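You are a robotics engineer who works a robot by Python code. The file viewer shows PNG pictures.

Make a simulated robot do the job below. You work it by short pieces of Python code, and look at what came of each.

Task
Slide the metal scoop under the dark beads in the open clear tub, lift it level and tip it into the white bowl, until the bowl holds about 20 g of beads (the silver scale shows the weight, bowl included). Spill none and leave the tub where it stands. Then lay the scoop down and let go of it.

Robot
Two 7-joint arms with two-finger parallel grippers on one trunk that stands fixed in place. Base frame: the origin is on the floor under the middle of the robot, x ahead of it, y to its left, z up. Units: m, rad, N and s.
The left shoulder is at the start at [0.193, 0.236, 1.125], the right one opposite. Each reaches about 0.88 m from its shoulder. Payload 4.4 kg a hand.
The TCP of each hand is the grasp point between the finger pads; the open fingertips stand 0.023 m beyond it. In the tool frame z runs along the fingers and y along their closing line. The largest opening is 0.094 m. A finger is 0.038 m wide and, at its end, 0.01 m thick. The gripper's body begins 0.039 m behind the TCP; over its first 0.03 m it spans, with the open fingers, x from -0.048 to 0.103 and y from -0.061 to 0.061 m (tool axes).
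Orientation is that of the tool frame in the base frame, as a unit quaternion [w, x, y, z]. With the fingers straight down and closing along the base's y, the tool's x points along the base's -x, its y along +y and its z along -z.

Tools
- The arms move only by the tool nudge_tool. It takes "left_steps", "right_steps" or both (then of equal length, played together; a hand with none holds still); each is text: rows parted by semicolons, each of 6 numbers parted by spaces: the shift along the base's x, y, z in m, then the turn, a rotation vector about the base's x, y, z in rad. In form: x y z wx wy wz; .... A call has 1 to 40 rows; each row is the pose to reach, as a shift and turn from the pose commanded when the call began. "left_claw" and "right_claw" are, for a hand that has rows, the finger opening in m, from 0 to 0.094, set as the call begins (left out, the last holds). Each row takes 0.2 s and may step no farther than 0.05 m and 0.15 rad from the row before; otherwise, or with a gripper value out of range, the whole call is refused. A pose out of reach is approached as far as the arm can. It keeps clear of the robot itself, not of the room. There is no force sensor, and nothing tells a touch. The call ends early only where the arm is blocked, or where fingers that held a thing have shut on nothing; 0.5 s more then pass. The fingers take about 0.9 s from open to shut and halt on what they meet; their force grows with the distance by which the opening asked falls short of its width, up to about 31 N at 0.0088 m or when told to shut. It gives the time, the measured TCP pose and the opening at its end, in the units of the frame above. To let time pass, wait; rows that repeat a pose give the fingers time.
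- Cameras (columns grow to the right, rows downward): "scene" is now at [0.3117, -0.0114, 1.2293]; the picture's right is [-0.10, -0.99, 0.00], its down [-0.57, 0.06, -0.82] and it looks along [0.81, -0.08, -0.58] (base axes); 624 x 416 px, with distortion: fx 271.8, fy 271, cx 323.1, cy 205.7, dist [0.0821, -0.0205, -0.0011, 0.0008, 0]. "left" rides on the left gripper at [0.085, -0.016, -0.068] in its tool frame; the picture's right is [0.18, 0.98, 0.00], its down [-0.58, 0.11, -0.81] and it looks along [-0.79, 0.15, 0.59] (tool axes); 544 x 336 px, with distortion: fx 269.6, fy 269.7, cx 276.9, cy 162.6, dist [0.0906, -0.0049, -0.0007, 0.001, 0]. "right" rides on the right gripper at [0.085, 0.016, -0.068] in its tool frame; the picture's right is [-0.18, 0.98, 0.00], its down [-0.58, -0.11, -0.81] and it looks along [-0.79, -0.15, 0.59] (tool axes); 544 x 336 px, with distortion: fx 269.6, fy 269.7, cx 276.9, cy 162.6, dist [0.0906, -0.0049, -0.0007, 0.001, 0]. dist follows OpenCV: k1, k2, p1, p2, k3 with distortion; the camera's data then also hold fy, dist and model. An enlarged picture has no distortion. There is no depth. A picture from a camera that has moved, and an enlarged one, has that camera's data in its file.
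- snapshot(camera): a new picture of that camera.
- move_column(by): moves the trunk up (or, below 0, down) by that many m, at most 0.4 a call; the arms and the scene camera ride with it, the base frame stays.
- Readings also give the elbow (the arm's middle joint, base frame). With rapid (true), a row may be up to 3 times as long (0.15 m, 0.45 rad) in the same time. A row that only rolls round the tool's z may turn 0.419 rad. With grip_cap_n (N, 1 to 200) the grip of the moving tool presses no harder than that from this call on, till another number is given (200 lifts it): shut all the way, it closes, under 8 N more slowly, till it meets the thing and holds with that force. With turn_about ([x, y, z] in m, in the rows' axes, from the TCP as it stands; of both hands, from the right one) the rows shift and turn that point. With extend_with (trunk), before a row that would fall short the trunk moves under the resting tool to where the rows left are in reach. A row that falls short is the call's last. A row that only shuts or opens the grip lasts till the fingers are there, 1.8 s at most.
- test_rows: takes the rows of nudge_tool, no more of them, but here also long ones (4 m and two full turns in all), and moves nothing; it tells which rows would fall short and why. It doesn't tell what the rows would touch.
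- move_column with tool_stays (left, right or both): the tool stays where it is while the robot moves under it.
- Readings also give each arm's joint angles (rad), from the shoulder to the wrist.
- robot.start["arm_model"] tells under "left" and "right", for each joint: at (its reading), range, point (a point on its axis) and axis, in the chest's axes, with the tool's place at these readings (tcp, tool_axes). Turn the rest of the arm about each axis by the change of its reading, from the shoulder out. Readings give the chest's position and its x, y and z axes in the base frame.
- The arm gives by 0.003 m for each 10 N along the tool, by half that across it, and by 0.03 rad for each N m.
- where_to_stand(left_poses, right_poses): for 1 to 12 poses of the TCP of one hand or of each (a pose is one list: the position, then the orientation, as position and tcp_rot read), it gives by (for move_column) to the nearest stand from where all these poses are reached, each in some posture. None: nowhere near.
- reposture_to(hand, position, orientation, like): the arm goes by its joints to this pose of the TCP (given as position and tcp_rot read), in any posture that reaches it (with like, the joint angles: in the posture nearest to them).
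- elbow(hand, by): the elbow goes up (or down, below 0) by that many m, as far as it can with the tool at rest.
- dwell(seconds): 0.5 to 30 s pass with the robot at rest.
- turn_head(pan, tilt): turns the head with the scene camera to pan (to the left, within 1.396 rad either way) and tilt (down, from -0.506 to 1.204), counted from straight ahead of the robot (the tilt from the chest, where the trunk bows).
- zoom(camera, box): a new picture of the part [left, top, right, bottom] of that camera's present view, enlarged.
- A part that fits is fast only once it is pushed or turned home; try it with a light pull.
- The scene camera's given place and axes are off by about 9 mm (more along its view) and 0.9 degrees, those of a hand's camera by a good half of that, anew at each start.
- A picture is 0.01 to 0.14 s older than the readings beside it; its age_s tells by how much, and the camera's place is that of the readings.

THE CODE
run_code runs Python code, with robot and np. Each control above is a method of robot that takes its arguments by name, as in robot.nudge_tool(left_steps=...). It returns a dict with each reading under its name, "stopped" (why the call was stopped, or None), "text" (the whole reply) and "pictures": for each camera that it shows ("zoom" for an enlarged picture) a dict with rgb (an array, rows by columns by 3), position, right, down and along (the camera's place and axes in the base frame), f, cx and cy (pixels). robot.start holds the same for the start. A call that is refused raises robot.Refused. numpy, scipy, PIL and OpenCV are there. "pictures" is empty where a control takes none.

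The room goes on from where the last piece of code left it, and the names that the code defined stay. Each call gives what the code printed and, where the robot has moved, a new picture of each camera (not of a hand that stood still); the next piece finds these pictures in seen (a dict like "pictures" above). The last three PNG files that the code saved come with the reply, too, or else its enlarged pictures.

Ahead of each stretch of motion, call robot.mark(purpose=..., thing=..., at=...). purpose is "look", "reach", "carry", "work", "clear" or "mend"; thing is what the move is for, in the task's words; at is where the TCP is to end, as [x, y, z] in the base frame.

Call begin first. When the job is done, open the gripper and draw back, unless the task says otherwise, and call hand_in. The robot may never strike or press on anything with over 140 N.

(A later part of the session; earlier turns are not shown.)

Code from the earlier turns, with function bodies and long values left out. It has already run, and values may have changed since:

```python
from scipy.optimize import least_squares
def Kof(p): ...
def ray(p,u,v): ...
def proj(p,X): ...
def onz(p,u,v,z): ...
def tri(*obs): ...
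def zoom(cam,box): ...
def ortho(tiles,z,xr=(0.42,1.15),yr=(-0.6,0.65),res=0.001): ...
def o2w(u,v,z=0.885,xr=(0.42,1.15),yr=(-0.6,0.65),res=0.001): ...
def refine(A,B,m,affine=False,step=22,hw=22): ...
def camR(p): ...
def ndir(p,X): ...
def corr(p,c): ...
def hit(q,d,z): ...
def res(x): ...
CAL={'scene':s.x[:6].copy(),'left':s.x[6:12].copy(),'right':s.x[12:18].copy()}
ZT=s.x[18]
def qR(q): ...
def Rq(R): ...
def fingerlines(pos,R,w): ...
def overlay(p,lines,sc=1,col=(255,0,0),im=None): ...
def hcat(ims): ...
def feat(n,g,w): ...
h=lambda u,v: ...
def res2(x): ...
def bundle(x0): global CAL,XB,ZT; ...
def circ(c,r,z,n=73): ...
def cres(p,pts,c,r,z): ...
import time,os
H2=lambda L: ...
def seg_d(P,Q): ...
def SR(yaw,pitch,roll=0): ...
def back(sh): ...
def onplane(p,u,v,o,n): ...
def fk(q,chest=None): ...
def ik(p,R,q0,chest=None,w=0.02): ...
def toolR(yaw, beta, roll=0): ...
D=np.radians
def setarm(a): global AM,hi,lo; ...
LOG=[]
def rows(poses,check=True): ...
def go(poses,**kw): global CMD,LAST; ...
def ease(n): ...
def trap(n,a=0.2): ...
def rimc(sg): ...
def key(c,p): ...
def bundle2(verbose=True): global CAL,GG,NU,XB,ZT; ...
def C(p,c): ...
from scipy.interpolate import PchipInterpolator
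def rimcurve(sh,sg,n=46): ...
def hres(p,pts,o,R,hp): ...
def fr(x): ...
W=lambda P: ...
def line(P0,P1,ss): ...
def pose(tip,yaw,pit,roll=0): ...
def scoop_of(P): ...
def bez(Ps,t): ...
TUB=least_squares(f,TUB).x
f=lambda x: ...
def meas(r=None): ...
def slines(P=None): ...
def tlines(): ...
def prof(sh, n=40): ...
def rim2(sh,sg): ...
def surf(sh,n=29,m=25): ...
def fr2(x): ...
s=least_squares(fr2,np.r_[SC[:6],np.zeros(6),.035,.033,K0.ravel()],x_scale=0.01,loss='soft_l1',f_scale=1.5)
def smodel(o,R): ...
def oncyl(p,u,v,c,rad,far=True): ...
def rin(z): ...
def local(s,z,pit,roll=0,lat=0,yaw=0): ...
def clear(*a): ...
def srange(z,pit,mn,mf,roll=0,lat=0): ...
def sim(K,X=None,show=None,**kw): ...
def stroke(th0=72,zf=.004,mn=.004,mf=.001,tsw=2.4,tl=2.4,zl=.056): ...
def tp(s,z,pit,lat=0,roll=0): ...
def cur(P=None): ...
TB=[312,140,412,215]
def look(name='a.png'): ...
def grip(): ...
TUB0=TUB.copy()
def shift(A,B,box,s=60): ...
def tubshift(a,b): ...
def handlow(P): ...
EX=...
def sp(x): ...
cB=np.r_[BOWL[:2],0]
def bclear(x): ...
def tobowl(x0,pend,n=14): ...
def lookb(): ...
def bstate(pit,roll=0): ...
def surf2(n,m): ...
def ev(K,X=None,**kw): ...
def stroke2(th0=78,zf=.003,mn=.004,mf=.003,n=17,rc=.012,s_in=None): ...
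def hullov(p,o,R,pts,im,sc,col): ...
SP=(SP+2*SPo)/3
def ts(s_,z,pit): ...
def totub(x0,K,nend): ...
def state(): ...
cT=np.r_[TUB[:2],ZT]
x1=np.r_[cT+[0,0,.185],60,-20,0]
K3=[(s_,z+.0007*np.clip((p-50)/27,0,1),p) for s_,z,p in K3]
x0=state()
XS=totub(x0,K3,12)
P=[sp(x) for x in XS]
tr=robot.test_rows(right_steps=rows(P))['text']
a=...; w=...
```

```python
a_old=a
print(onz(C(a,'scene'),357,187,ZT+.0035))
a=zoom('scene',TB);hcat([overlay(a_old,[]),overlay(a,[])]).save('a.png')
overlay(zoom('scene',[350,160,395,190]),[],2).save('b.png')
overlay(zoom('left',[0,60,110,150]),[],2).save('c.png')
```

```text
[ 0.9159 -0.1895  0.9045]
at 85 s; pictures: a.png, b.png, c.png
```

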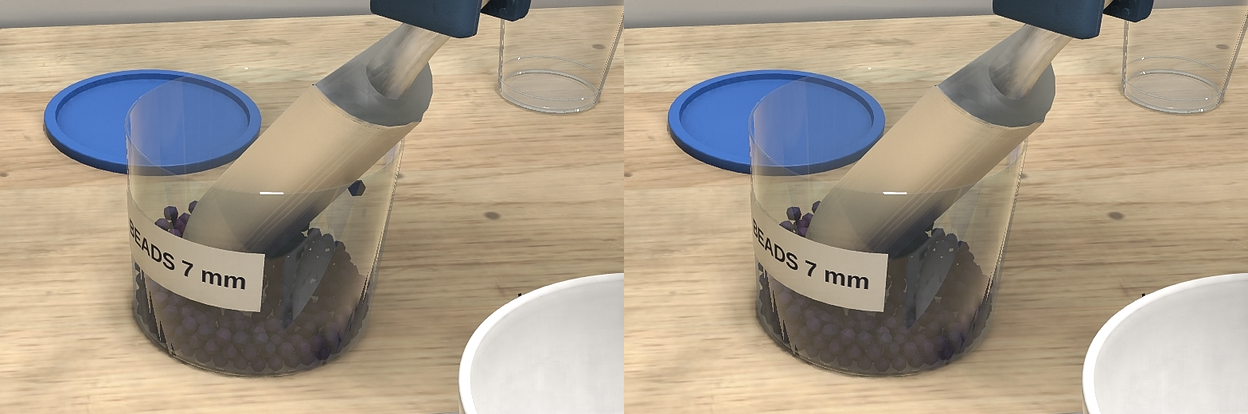

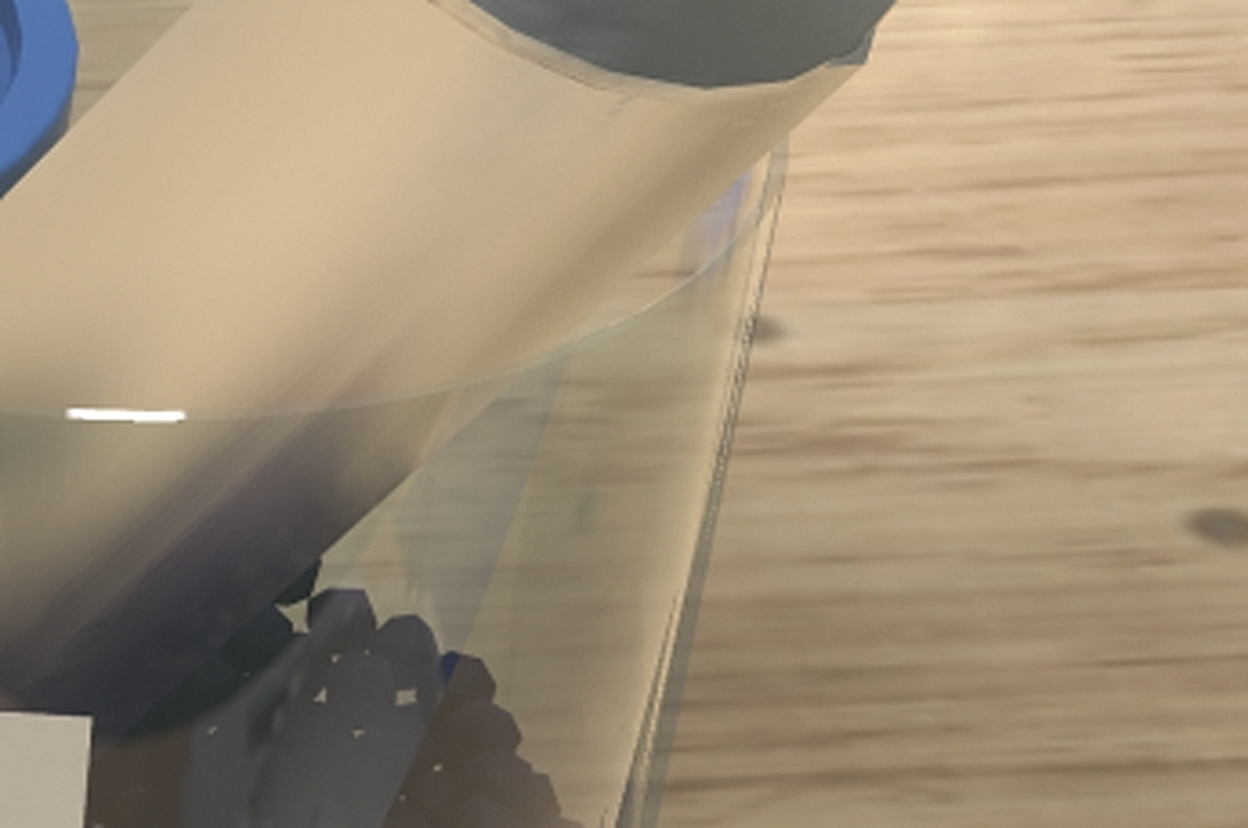

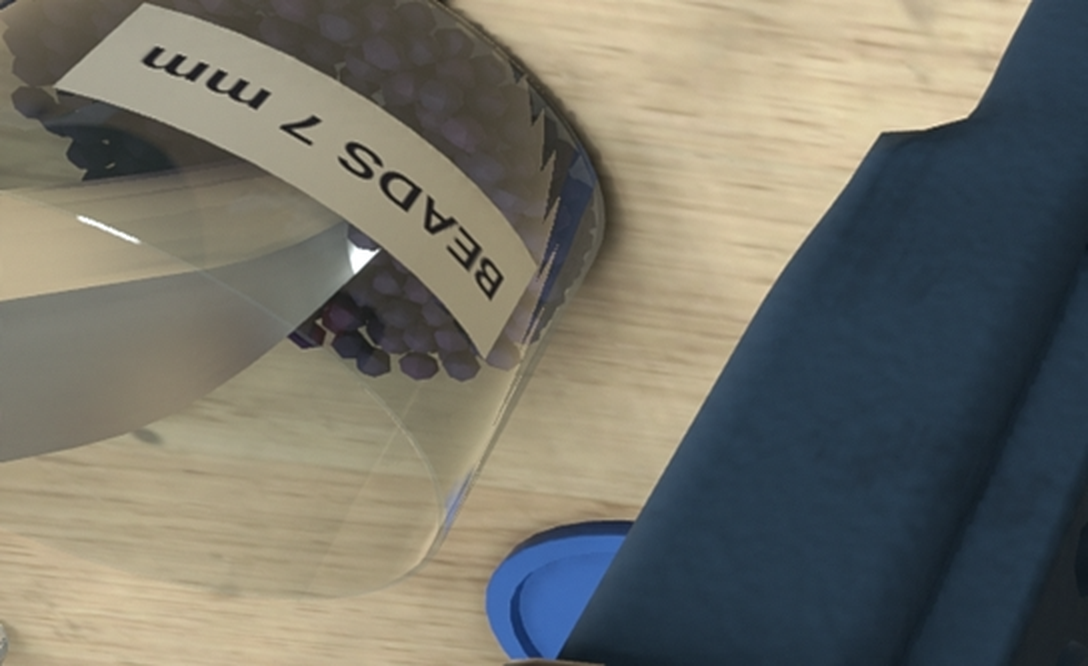

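```python
print(np.round(K3[12:],4))
KK=[(s_,max(z,zz_),p) for (s_,z,p),zz_ in zip(K3[12:],[.0035,.0045,.0065]+[0]*20)]
OFF=np.array([-.0006,-.0004,.0007])
P=[tp(*k) for k in KK+[(.039,.061,19)]+EX[1:]]
robot.mark(purpose='work',thing='dark beads in the clear tub',at=[float(v) for v in P[-1][0]]);r=go(P)
overlay(zoom('scene',[342,128,384,156]),[],1.5).save('a.png');overlay(zoom('scene',[290,120,460,233]),[],2).save('b.png')
a=zoom('scene',TB);b=zoom('left',[0,30,160,145]);w=tubshift(a,b)
```

```text
[[ 0.0189  0.0026 51.7821]
 [ 0.0243  0.0039 49.3827]
 [ 0.0285  0.0075 46.6159]
 [ 0.031   0.0126 43.8081]
 [ 0.0328  0.0179 41.1519]
 [ 0.0345  0.0233 38.3706]
 [ 0.0361  0.0287 35.4022]
 [ 0.0377  0.0341 32.2539]
 [ 0.0394  0.0395 29.4933]
 [ 0.0408  0.045  26.3005]
 [ 0.042   0.0505 23.2008]
 [ 0.0431  0.056  20.0239]]
22 rows, max step [0.0111 0.0611]
t: 90.1
left_position: [0.5624, 0.2207, 1.1986]
left_tcp_rot: [0.0, 0.0, 1.0, 0.0]
left_width: 0.094
left_joint angles: [1.908, 1.332, -0.719, 2.018, 2.005, -2.014, 1.272]
left_elbow: [0.4456, 0.505, 1.2002]
right_position: [0.6964, -0.2549, 1.0472]
right_tcp_rot: [-0.264, 0.818, 0.314, 0.404]
right_width: 0.0219
right_joint angles: [1.934, 1.67, -1.552, 2.002, -0.918, 0.382, -0.365]
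right_elbow: [0.3457, -0.5709, 1.2088]
right joints allow a turn about the tool's z of: [4.363, -2.793]
trunk travel left (down, up): [-0.126, 0.262]
chest position: [0.1457, -0.0005, 1.1172]
chest axes: [[0.8958, 0.0, -0.4445], [0.0, 1.0, 0.0001], [0.4445, -0.0001, 0.8958]]
head pan, tilt: [-0.103, 0.616]
err [-0.0009  0.0001 -0.001 ] [ 0.0002  0.0009 -0.0016]
scene [-23.8618  -9.0559] [ 3.1537 -1.6635] 0.97 [0.0063 0.0095 0.    ] s,lat 0.011232065469864503 0.0016995620442629364
left [27.5464 14.354 ] [-0.7253  0.0849] 0.95 [0.0062 0.0087 0.    ] s,lat 0.010598141008004764 0.0012378703821387396
at 91 s; pictures: scene, right, a.png, b.png
```

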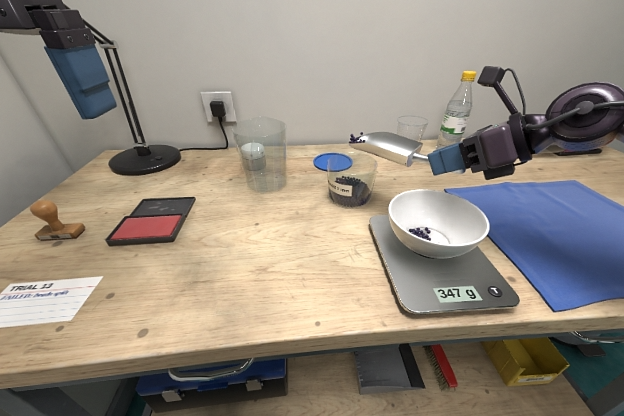

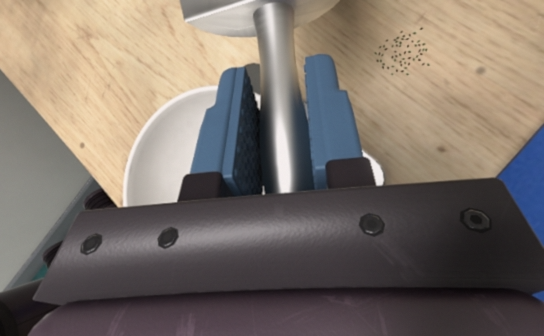

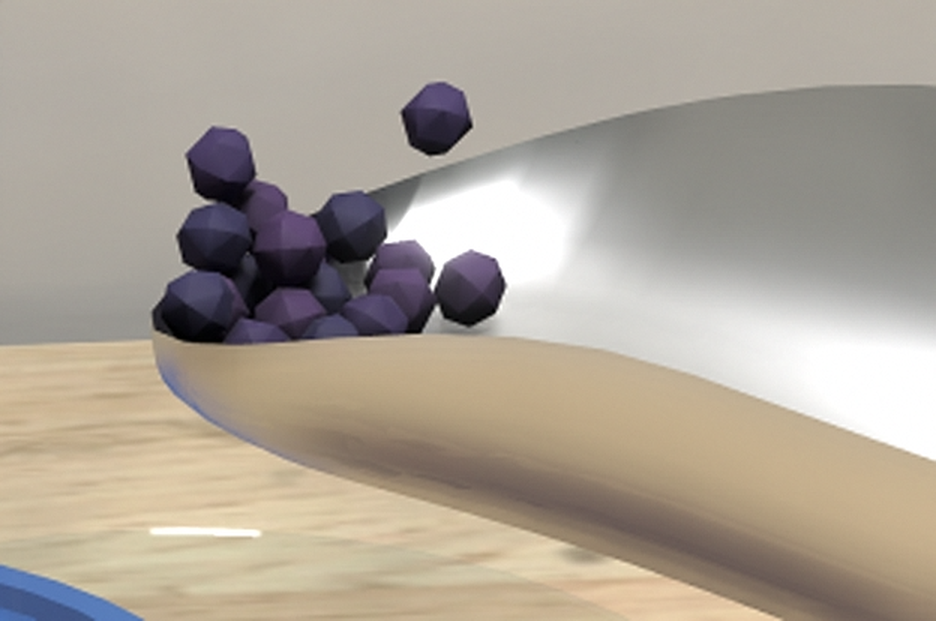

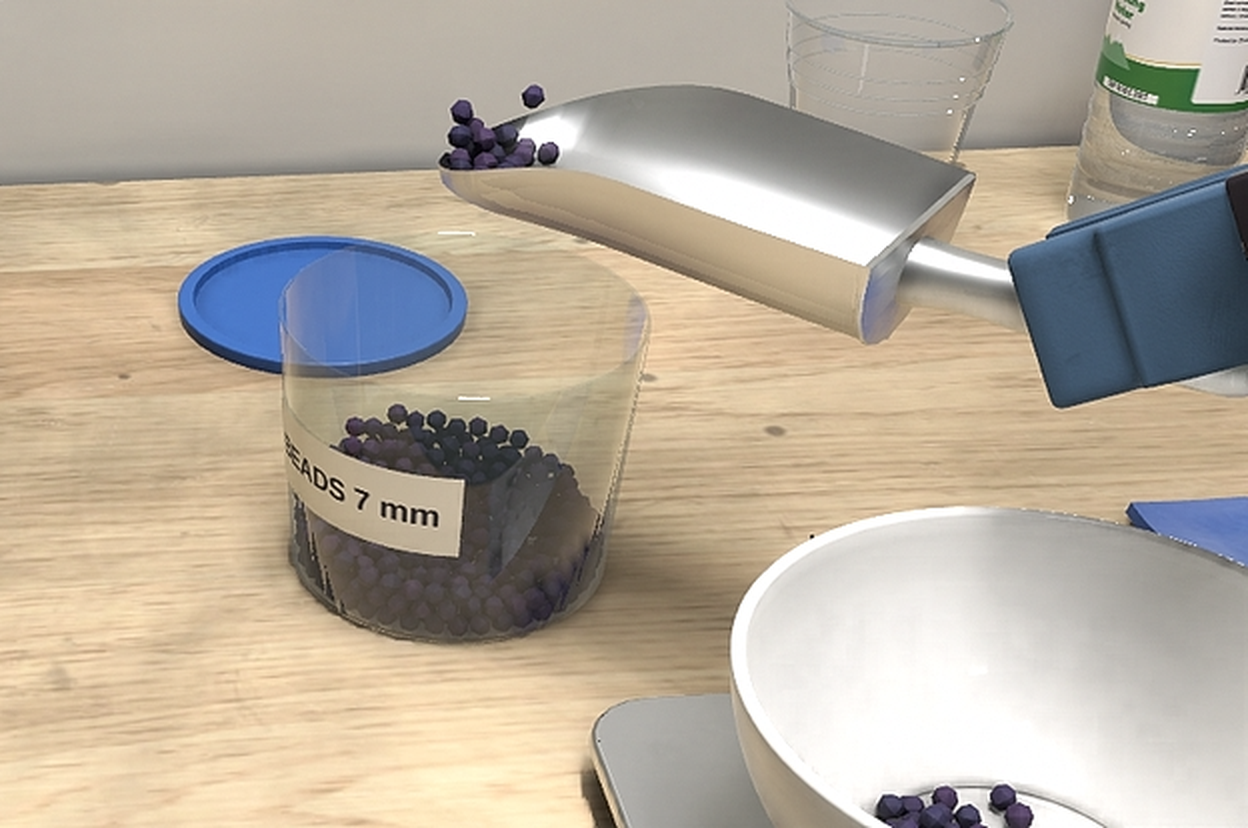

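```python
overlay(zoom('scene',[342,122,426,178]),[],2).save('a.png');overlay(zoom('scene',[250,120,490,280]),[],2).save('b.png')
```

```text
at 91 s; pictures: a.png, b.png
```

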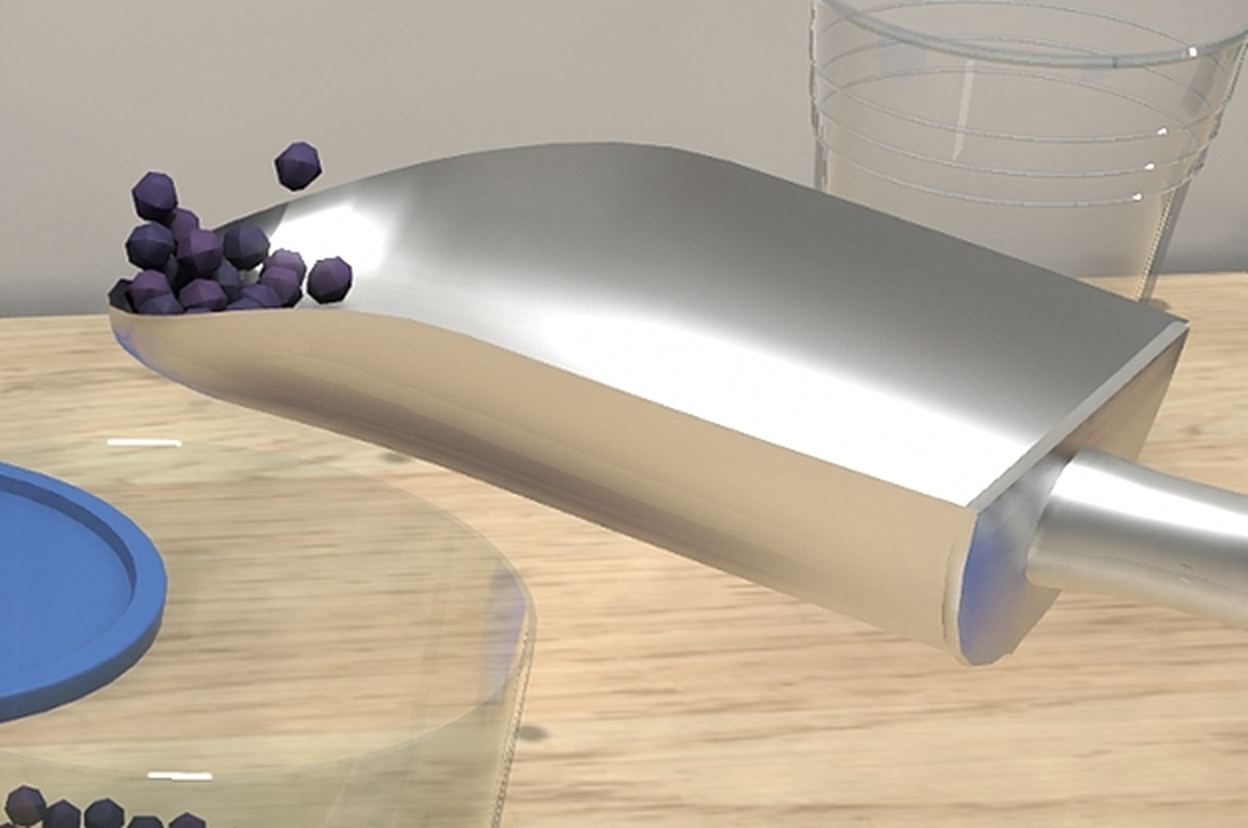

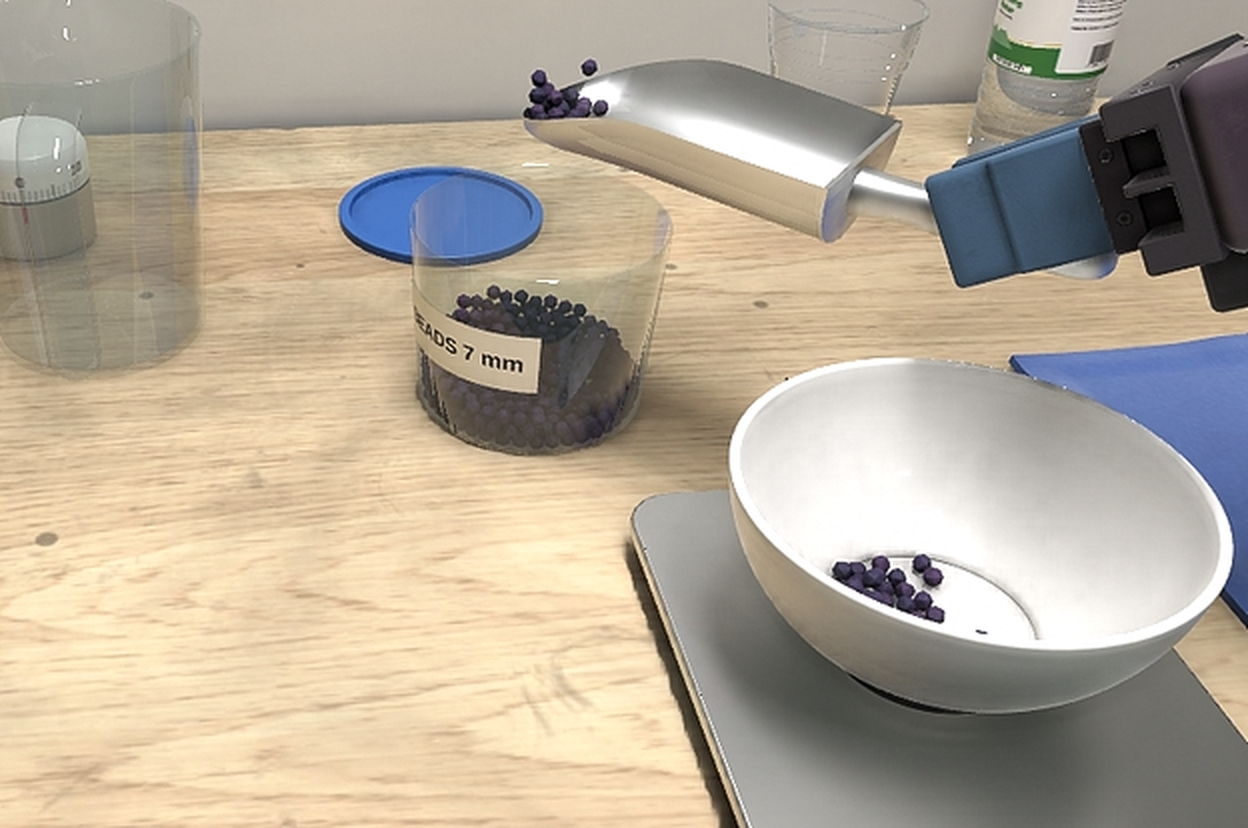

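```python
TUB[:2]=TUB0[:2]+np.mean(w,0)[:2];cT=np.r_[TUB[:2],ZT]
x0=state();x1=np.r_[cT+[0,0,.185],60,-20,0]
XS=[x0+(x1-x0)*e for e in ease(8)]+tobowl(x1,[9,12,15,18,22,27,33,40,47,54,60,64,66])
P=[sp(x) for x in XS];print(min(bclear(x)[0] for x in XS))
tr=robot.test_rows(right_steps=rows(P))['text'];print(tr)
if 'every row' in tr:
    robot.mark(purpose='work',thing='tip beads into the white bowl',at=[float(v) for v in P[-1][0]]);r=go(P);time.sleep(2);lookb()
```

```text
0.01
35 rows, max step [0.0242 0.1222]
every row is in reach
35 rows, max step [0.0242 0.1222]
t: 98.3
left_position: [0.5619, 0.2209, 1.1989]
left_tcp_rot: [0.0, 0.0, 1.0, 0.0]
left_width: 0.094
left_joint angles: [1.897, 1.33, -0.723, 2.018, 2.0, -2.009, 1.267]
left_elbow: [0.4455, 0.5043, 1.2004]
right_position: [0.6133, -0.2616, 1.1296]
right_tcp_rot: [0.037, 0.864, 0.487, -0.12]
right_width: 0.0219
right_joint angles: [2.021, 1.367, -1.169, 1.883, -1.22, 1.981, 0.007]
right_elbow: [0.4367, -0.5067, 1.2197]
right joints allow a turn about the tool's z of: [2.967, -2.967]
trunk travel left (down, up): [-0.126, 0.262]
chest position: [0.1439, -0.0009, 1.12]
chest axes: [[0.899, 0.0, -0.4379], [0.0, 1.0, 0.0], [0.4379, 0.0, 0.899]]
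head pan, tilt: [-0.103, 0.616]
err [-0.0002  0.0016 -0.0002] [-0.      0.0004  0.0036]
at 99 s; pictures: scene, right, a.png, b.png
```

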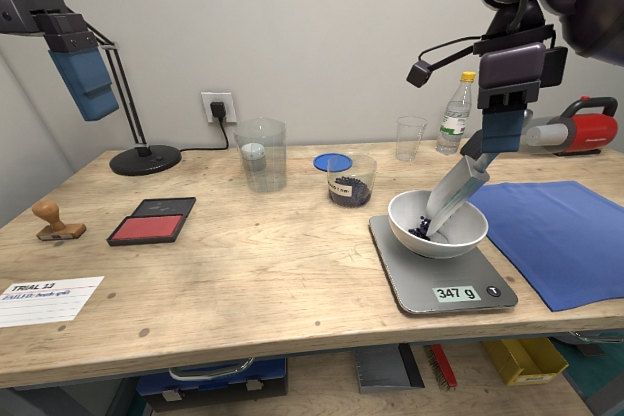

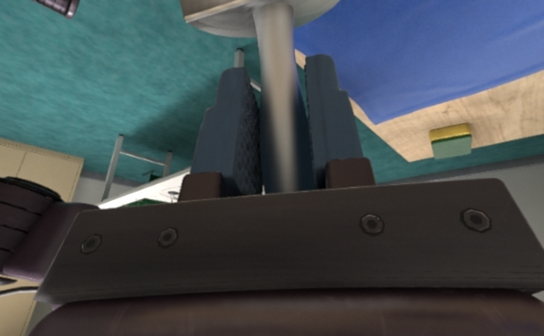

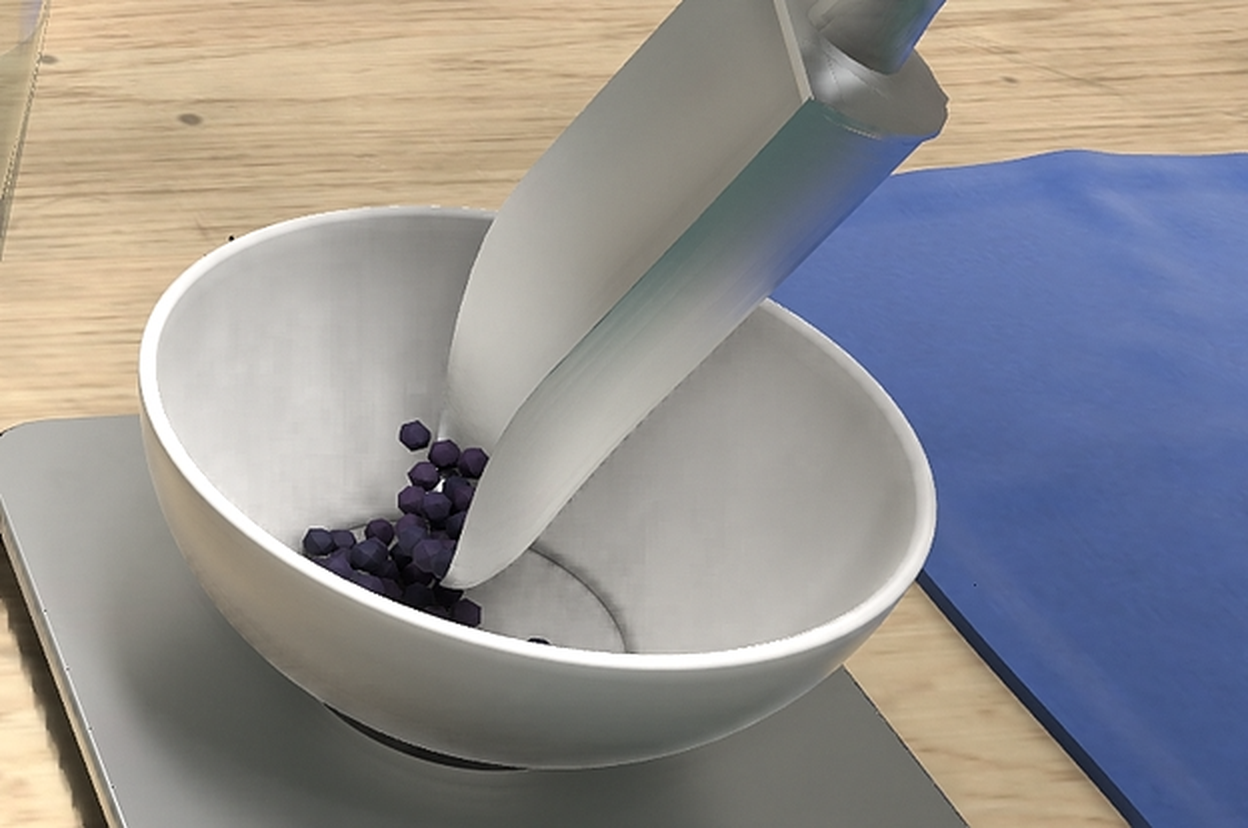

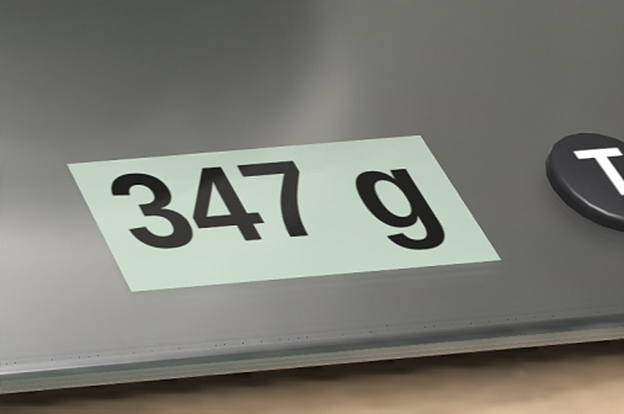

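```python
P=[sp(bstate(66+20*e)+[0,0,.006*e,0,0,0]) for e in trap(7,.25)]
robot.mark(purpose='work',thing='tip beads into the white bowl',at=[float(v) for v in P[-1][0]]);r=go(P);time.sleep(2);lookb()
```

```text
7 rows, max step [0.0127 0.0665]
t: 101.1
left_position: [0.5618, 0.2208, 1.1992]
left_tcp_rot: [0.0, 0.0, 1.0, 0.0]
left_width: 0.094
left_joint angles: [1.906, 1.33, -0.719, 2.018, 2.004, -2.014, 1.272]
left_elbow: [0.4423, 0.5081, 1.1984]
right_position: [0.6384, -0.2023, 1.1384]
right_tcp_rot: [0.144, 0.839, 0.461, -0.253]
right_width: 0.0219
right_joint angles: [2.491, 1.091, -1.801, 1.7, -1.093, 2.004, -0.002]
right_elbow: [0.4791, -0.3998, 1.3143]
right joints allow a turn about the tool's z of: [3.316, -2.967]
trunk travel left (down, up): [-0.126, 0.262]
chest position: [0.1445, 0.0002, 1.1167]
chest axes: [[0.8966, 0.0, -0.4429], [0.0, 1.0, 0.0], [0.4429, 0.0, 0.8966]]
head pan, tilt: [-0.103, 0.616]
err [ 0.0004  0.0003 -0.0019] [-0.0003  0.0003 -0.0013]
at 102 s; pictures: scene, right, a.png, b.png
```

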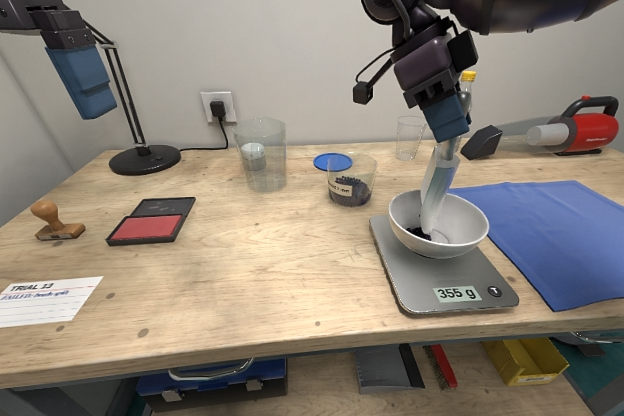

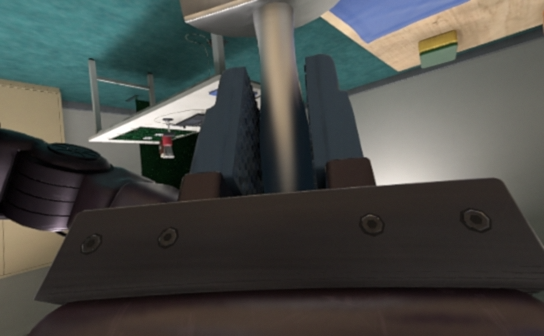

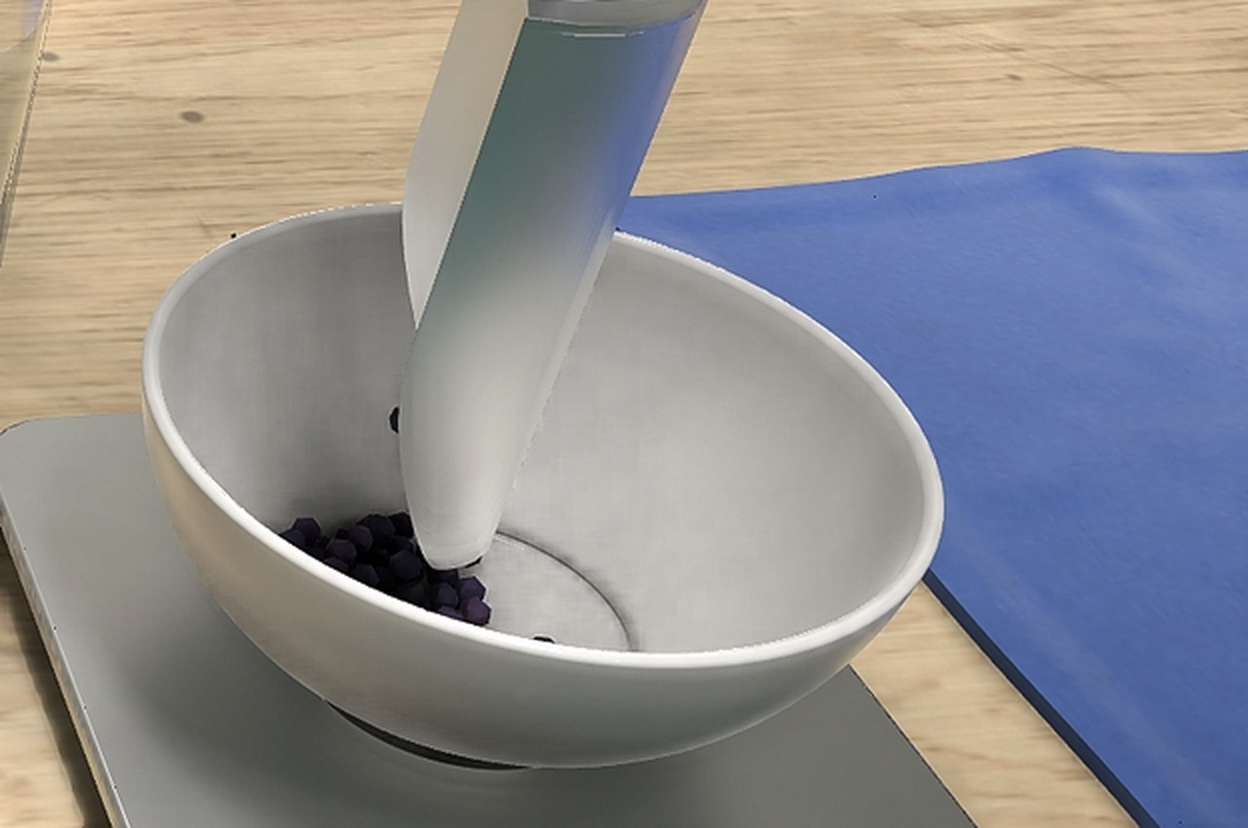

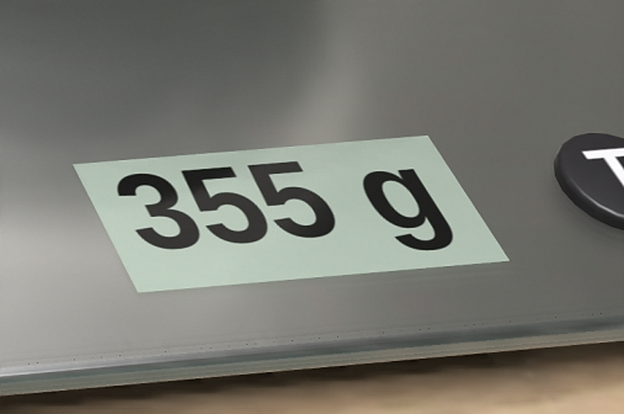

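```python
r=robot.dwell(seconds=1.0)
hcat([overlay(zoom('scene',[400,205,454,241]),[],1),overlay(zoom('scene',[425,275,495,312]),[],1)]).save('c.png')
zq=C(zoom('scene',[400,205,454,241]),'scene');overlay(zq,smodel(*scoop_of(meas())),1.5).save('a.png')
```

```text
at 103 s; pictures: scene, c.png, a.png
```

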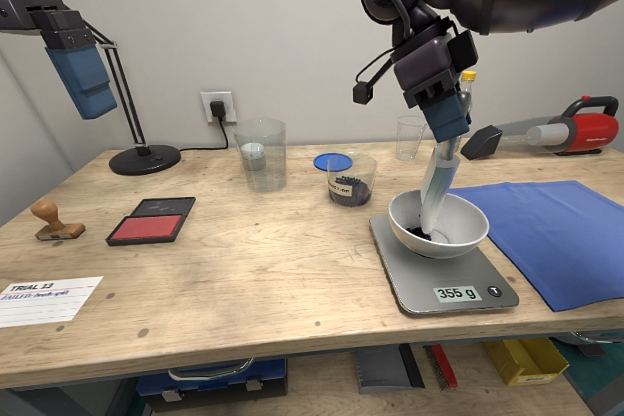

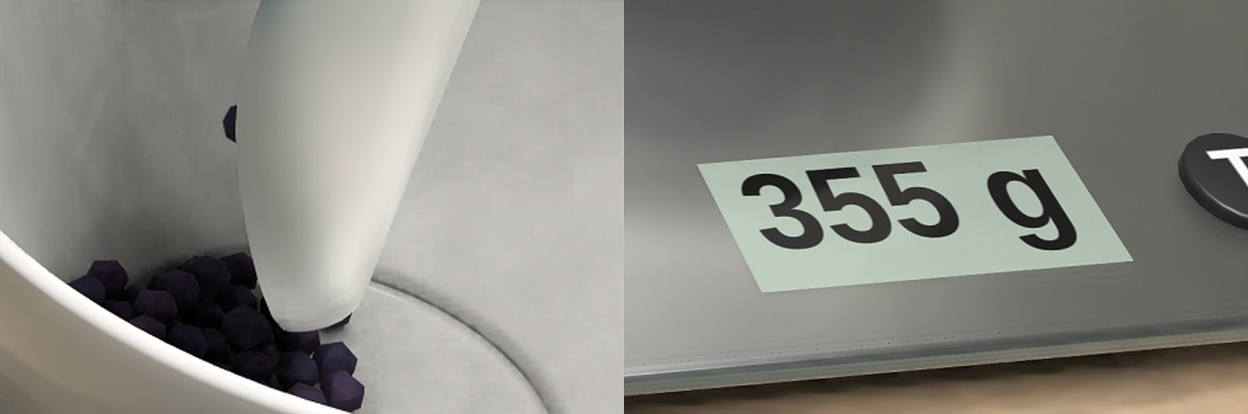

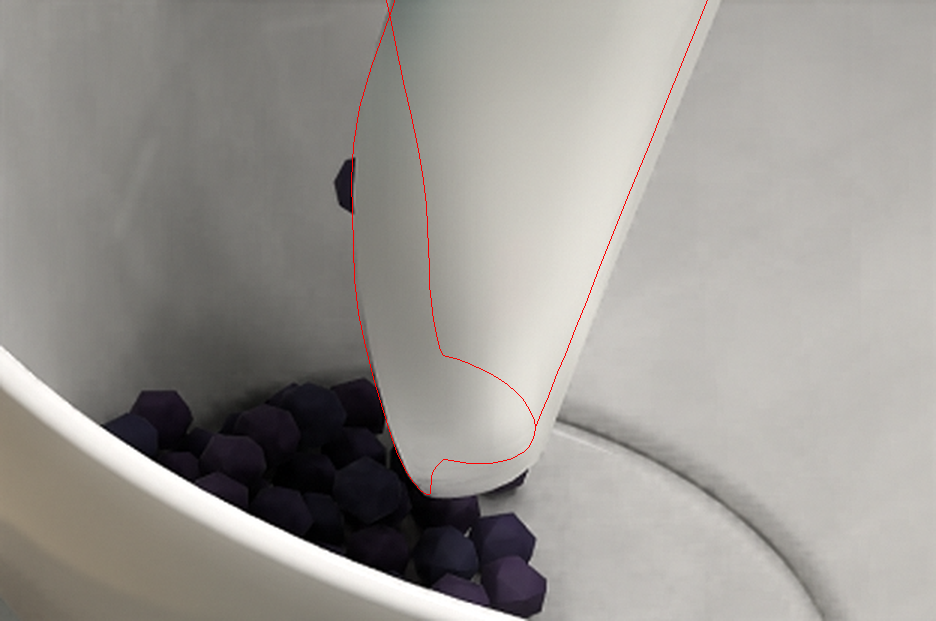

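```python
x0=state();x1=np.r_[cB+[.004,.008,1.008],64,48,0]
P=[sp(x0+(x1-x0)*e) for e in ease(8)]
robot.mark(purpose='carry',thing='metal scoop',at=[float(v) for v in P[-1][0]]);r=go(P)
overlay(zoom('scene',[385,150,535,250]),[],2).save('a.png')
hcat([overlay(zoom('scene',[400,212,466,256]),[],1),overlay(zoom('scene',[425,275,495,312]),[],1)]).save('b.png')
```

```text
8 rows, max step [0.022  0.1224]
t: 105.4
left_position: [0.5621, 0.2208, 1.1989]
left_tcp_rot: [0.0, 0.0, 1.0, 0.0]
left_width: 0.094
left_joint angles: [1.897, 1.33, -0.723, 2.018, 1.998, -2.009, 1.267]
left_elbow: [0.4407, 0.504, 1.2032]
right_position: [0.5904, -0.3018, 1.1688]
right_tcp_rot: [-0.06, 0.882, 0.467, 0.003]
right_width: 0.0219
right_joint angles: [2.52, 1.635, -1.712, 1.943, -1.018, 1.623, -0.164]
right_elbow: [0.3404, -0.5448, 1.2817]
right joints allow a turn about the tool's z of: [3.142, -2.793]
trunk travel left (down, up): [-0.126, 0.262]
chest position: [0.1448, 0.0003, 1.1194]
chest axes: [[0.899, 0.0, -0.4379], [0.0, 1.0, 0.0001], [0.4379, -0.0001, 0.899]]
head pan, tilt: [-0.103, 0.616]
err [-0.0003  0.0011  0.0001] [-0.0023  0.0024  0.0065]
at 105 s; pictures: scene, right, a.png, b.png
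```

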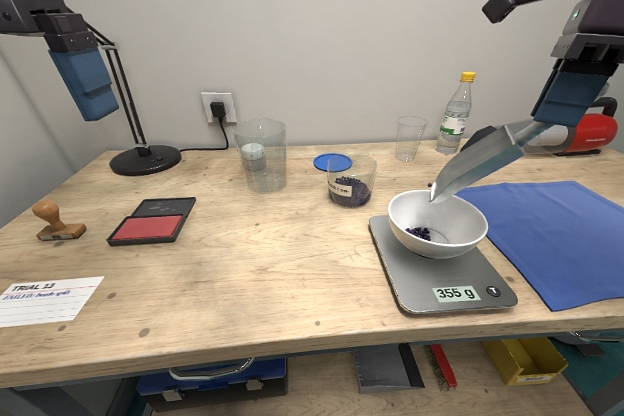

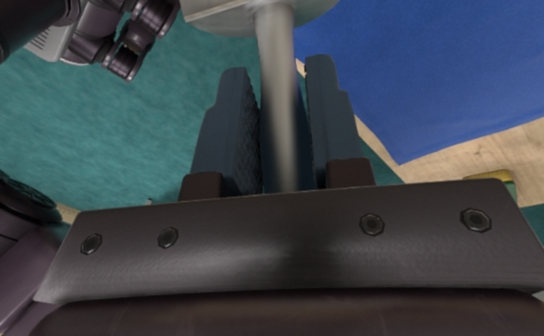

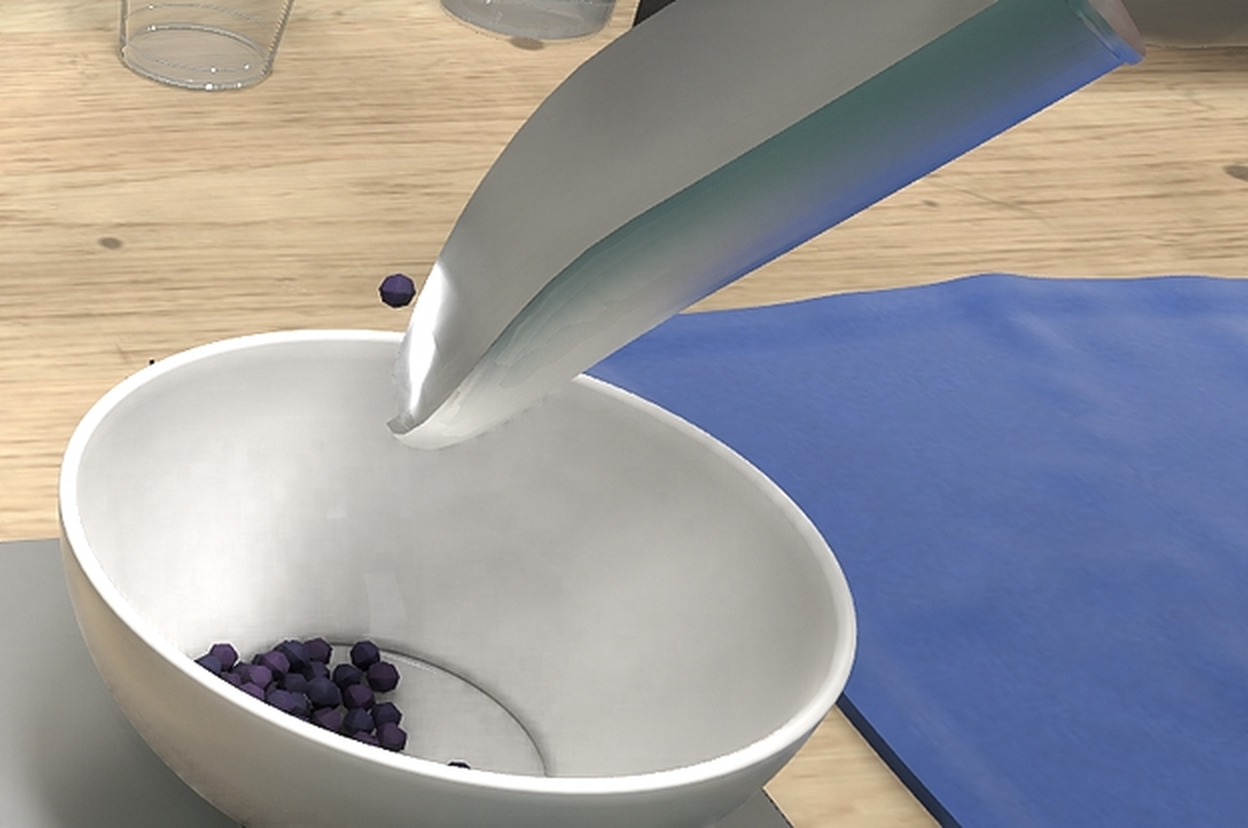

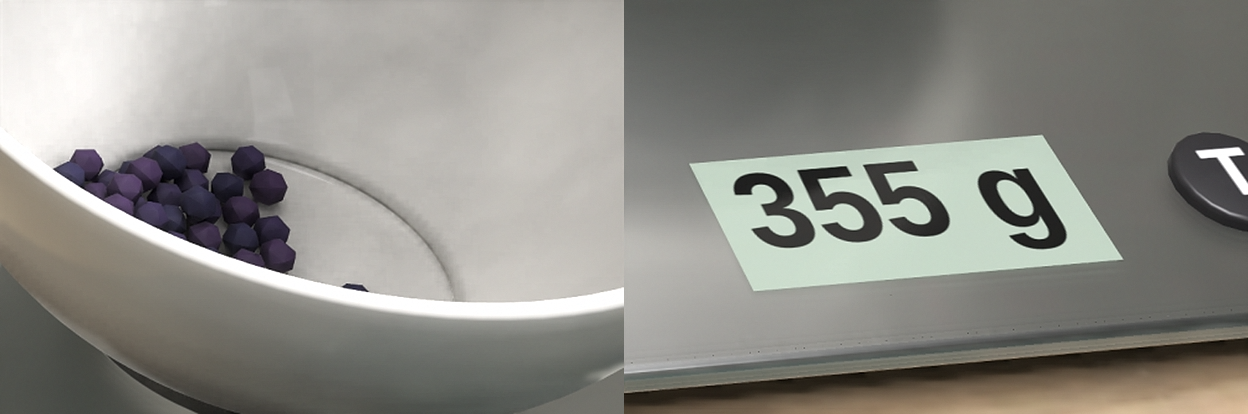

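```python
def pic_at(r,box):
    z=zoom('scene',box);p=r['pictures']['scene'];q=dict(z)
    for k in('position','right','down','along'):q[k]=p[k]
    return corr(q,CAL['scene'])
obs=[(LOG[-4],[342,122,426,178],h(298,165)),(LOG[-3],[375,165,525,265],h(415,435)),(LOG[-1],[385,150,535,250],h(397,290))]
def fb(x):
    out=[]
    for (r_,box,uv),q in zip(obs,qs):
        o,R=scoop_of(meas(r_));out+=list(proj(q,o+R@x)[0]-uv)
    return np.array(out)
qs=[pic_at(r_,box) for r_,box,_ in obs]
s=least_squares(fb,[.115,-.03,.023]);BD=s.x;print(BD,s.fun,np.sqrt(np.diag(np.linalg.inv(s.jac.T@s.jac)))*2,np.linalg.norm(SP-BD,axis=1).min())
overlay(zoom('scene',[250,120,490,280]),[],2).save('b.png')
```

```text
Traceback (most recent call last):
  File "code55", line 12, in <module>
    qs=[pic_at(r_,box) for r_,box,_ in obs]
        ~~~~~~^^^^^^^^
  File "code55", line 3, in pic_at
    z=zoom('scene',box);p=r['pictures']['scene'];q=dict(z)
                          ~~~~~~~~~~~~~^^^^^^^^^
KeyError: 'scene'
at 105 s; pictures: 183_zoom.png
```

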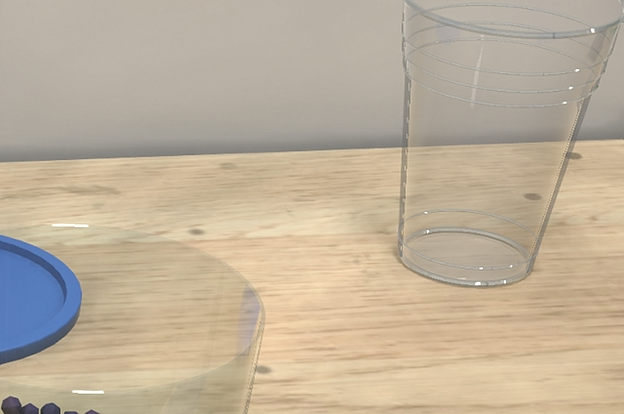

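```python
q1=dict(zoom('scene',[342,122,426,178]))
for k in('position','right','down','along'):q1[k]=a[k]
qs=[corr(q1,CAL['scene']),zq,C(zoom('scene',[385,150,535,250]),'scene')]
obs=[(LOG[-4],0,h(298,165)),(LOG[-2],0,(363/1.5,186/1.5)),(LOG[-1],0,h(397,290))]
s=least_squares(fb,[.115,-.03,.023]);BD=s.x;print(BD,s.fun,np.sqrt(np.diag(np.linalg.inv(s.jac.T@s.jac)))*2,np.linalg.norm(SP-BD,axis=1).min())
for pit in(70,80,85):
  for lat in(0,-.005,-.01):
    s_=srange(.035,pit,.003,.002,0,lat)[1];o,R=local(s_,.035,pit,0,lat);X=o+R@BD
    print(pit,lat,round(s_,4),X,'bead gap',round(rin(X[2])-np.hypot(*X[:2])-.0035,4))
overlay(zoom('scene',[250,120,490,280]),[],2).save('b.png')
```

```text
[ 0.1239 -0.0241  0.0186] [ 1.0762 -0.8723  0.907   1.7893  0.37   -3.2005] [0.0009 0.0015 0.0005] 0.005833263383444742
70 0 0.0222 [ 0.0372 -0.0241  0.048 ] bead gap 0.0028
70 -0.005 0.0161 [ 0.0311 -0.0291  0.048 ] bead gap 0.0046
70 -0.01 0.0071 [ 0.0221 -0.0341  0.048 ] bead gap 0.0065
80 0 0.0136 [ 0.0306 -0.0241  0.0452] bead gap 0.008
80 -0.005 0.0075 [ 0.0245 -0.0291  0.0452] bead gap 0.0089
80 -0.01 -0.0015 [ 0.0156 -0.0341  0.0452] bead gap 0.0095
85 0 0.0085 [ 0.0264 -0.0241  0.0437] bead gap 0.0111
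85 -0.005 0.0024 [ 0.0203 -0.0291  0.0437] bead gap 0.0114
85 -0.01 -0.0065 [ 0.0114 -0.0341  0.0437] bead gap 0.011
at 105 s; pictures: b.png
```

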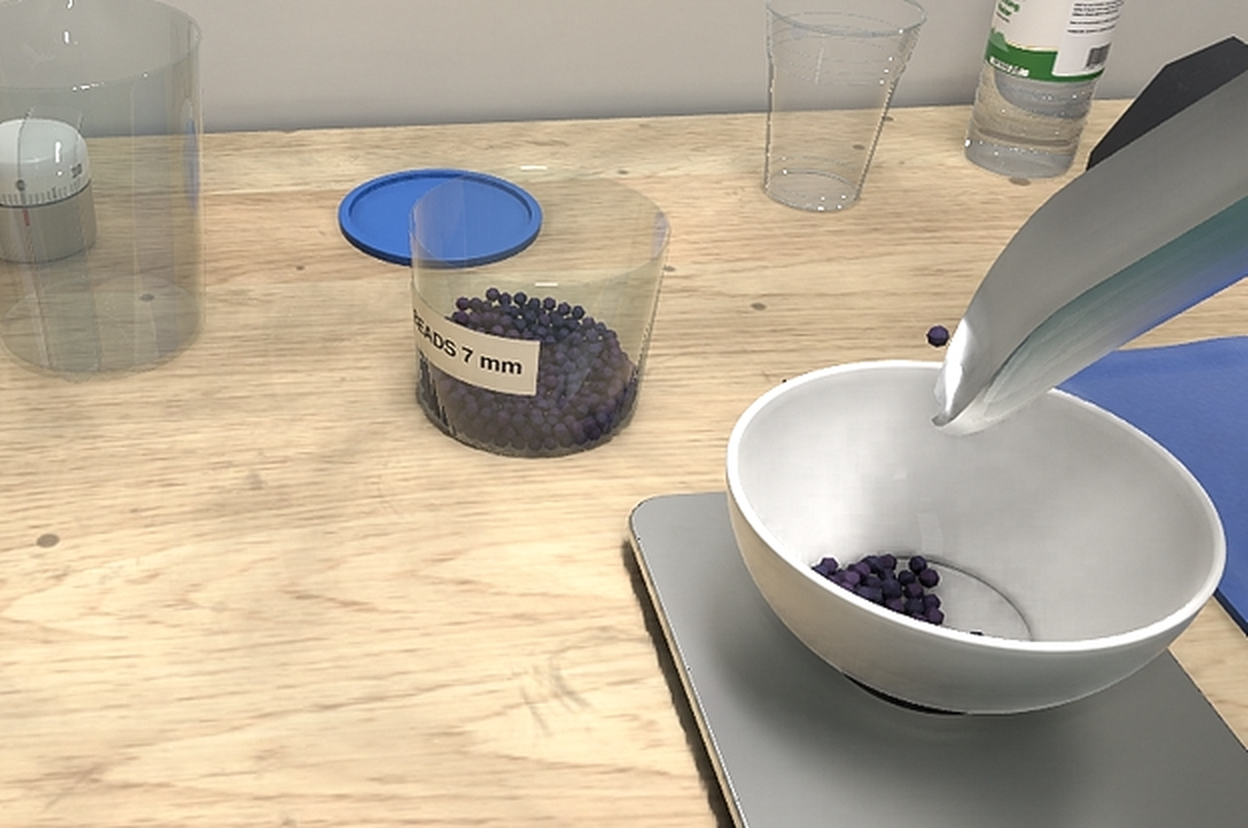

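```python
zj=C(zoom('scene',[200,105,340,200]),'scene')
J=np.array([.905,.082]);overlay(zj,[circ(J,.052,ZT),circ(J,.062,ZT+.16)],1.5).save('a.png')
def dip(yaw,pit,s_=-.004):
    d=np.array([np.cos(D(yaw)),np.sin(D(yaw)),0]);x0=state()
    way=[x0,np.r_[(cB+cT)[:2]/2,1.022,(x0[3]+yaw)/2,54,0],np.r_[cT-.010*d+[0,0,.102],yaw,64,0],np.r_[cT-.008*d+[0,0,.06],yaw,pit-8,0],np.r_[cT+s_*d+[0,0,.025],yaw,pit,0],np.r_[cT+s_*d+[0,0,.008],yaw,pit,0],np.r_[cT+(s_-.008)*d+[0,0,.045],yaw,pit+2,0]]
    tt=[0,5,10,14,18,21,26];f=PchipInterpolator([-1]+tt+[27],[way[0]]+way+[way[-1]])
    return [f(t) for t in range(1,27)]
for yaw in(35,48,60):
    XS=dip(yaw,84);P=[sp(x) for x in XS];print(yaw,robot.test_rows(right_steps=rows(P))['text'])
    cam=[p+R@[.095,.016,-.07] for p,R in P];i=np.argmin([np.linalg.norm(c-np.r_[J,1.06]) for c in cam]);print(cam[i],np.linalg.norm(cam[i][:2]-J))
```

```text
26 rows, max step [0.03  0.074]
35 right hand would fall short: row 16, 17, 18, 19, 20, 21, 22, 23, 24, 25, 26 (row 16: joint 3, 6 at its end (1 is at the shoulder); short by 0.011 m and 0.035 rad; no clear posture reaches the last pose from here; with extend_with the robot looks for a place from which the rows are in reach)
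[ 0.9407 -0.0787  1.1072] 0.16462101993302167
26 rows, max step [0.0298 0.0563]
48 right hand would fall short: row 16, 17, 18, 19, 20, 21, 22, 23, 24, 25, 26 (row 16: joint 3, 6 at its end (1 is at the shoulder); short by 0.005 m and 0.017 rad; no clear posture reaches the last pose from here; it does with the tool turned by [-0.017, -0.489, 0.209] rad about the base axes; with extend_with the robot looks for a place from which the rows are in reach)
[ 0.9289 -0.0522  1.1072] 0.13627960790117255
26 rows, max step [0.0306 0.0563]
60 right hand would fall short: row 18, 23, 24, 25, 26 (row 18: joint 3, 6 at its end (1 is at the shoulder); short by 0.006 m and 0.017 rad; no clear posture reaches the last pose from here; it does with the tool turned by [0.401, -0.332, 0.0] rad about the base axes; with extend_with the robot looks for a place from which the rows are in reach)
[ 0.913  -0.0306  1.1072] 0.11286169178843913
at 105 s; pictures: scene, a.png
```

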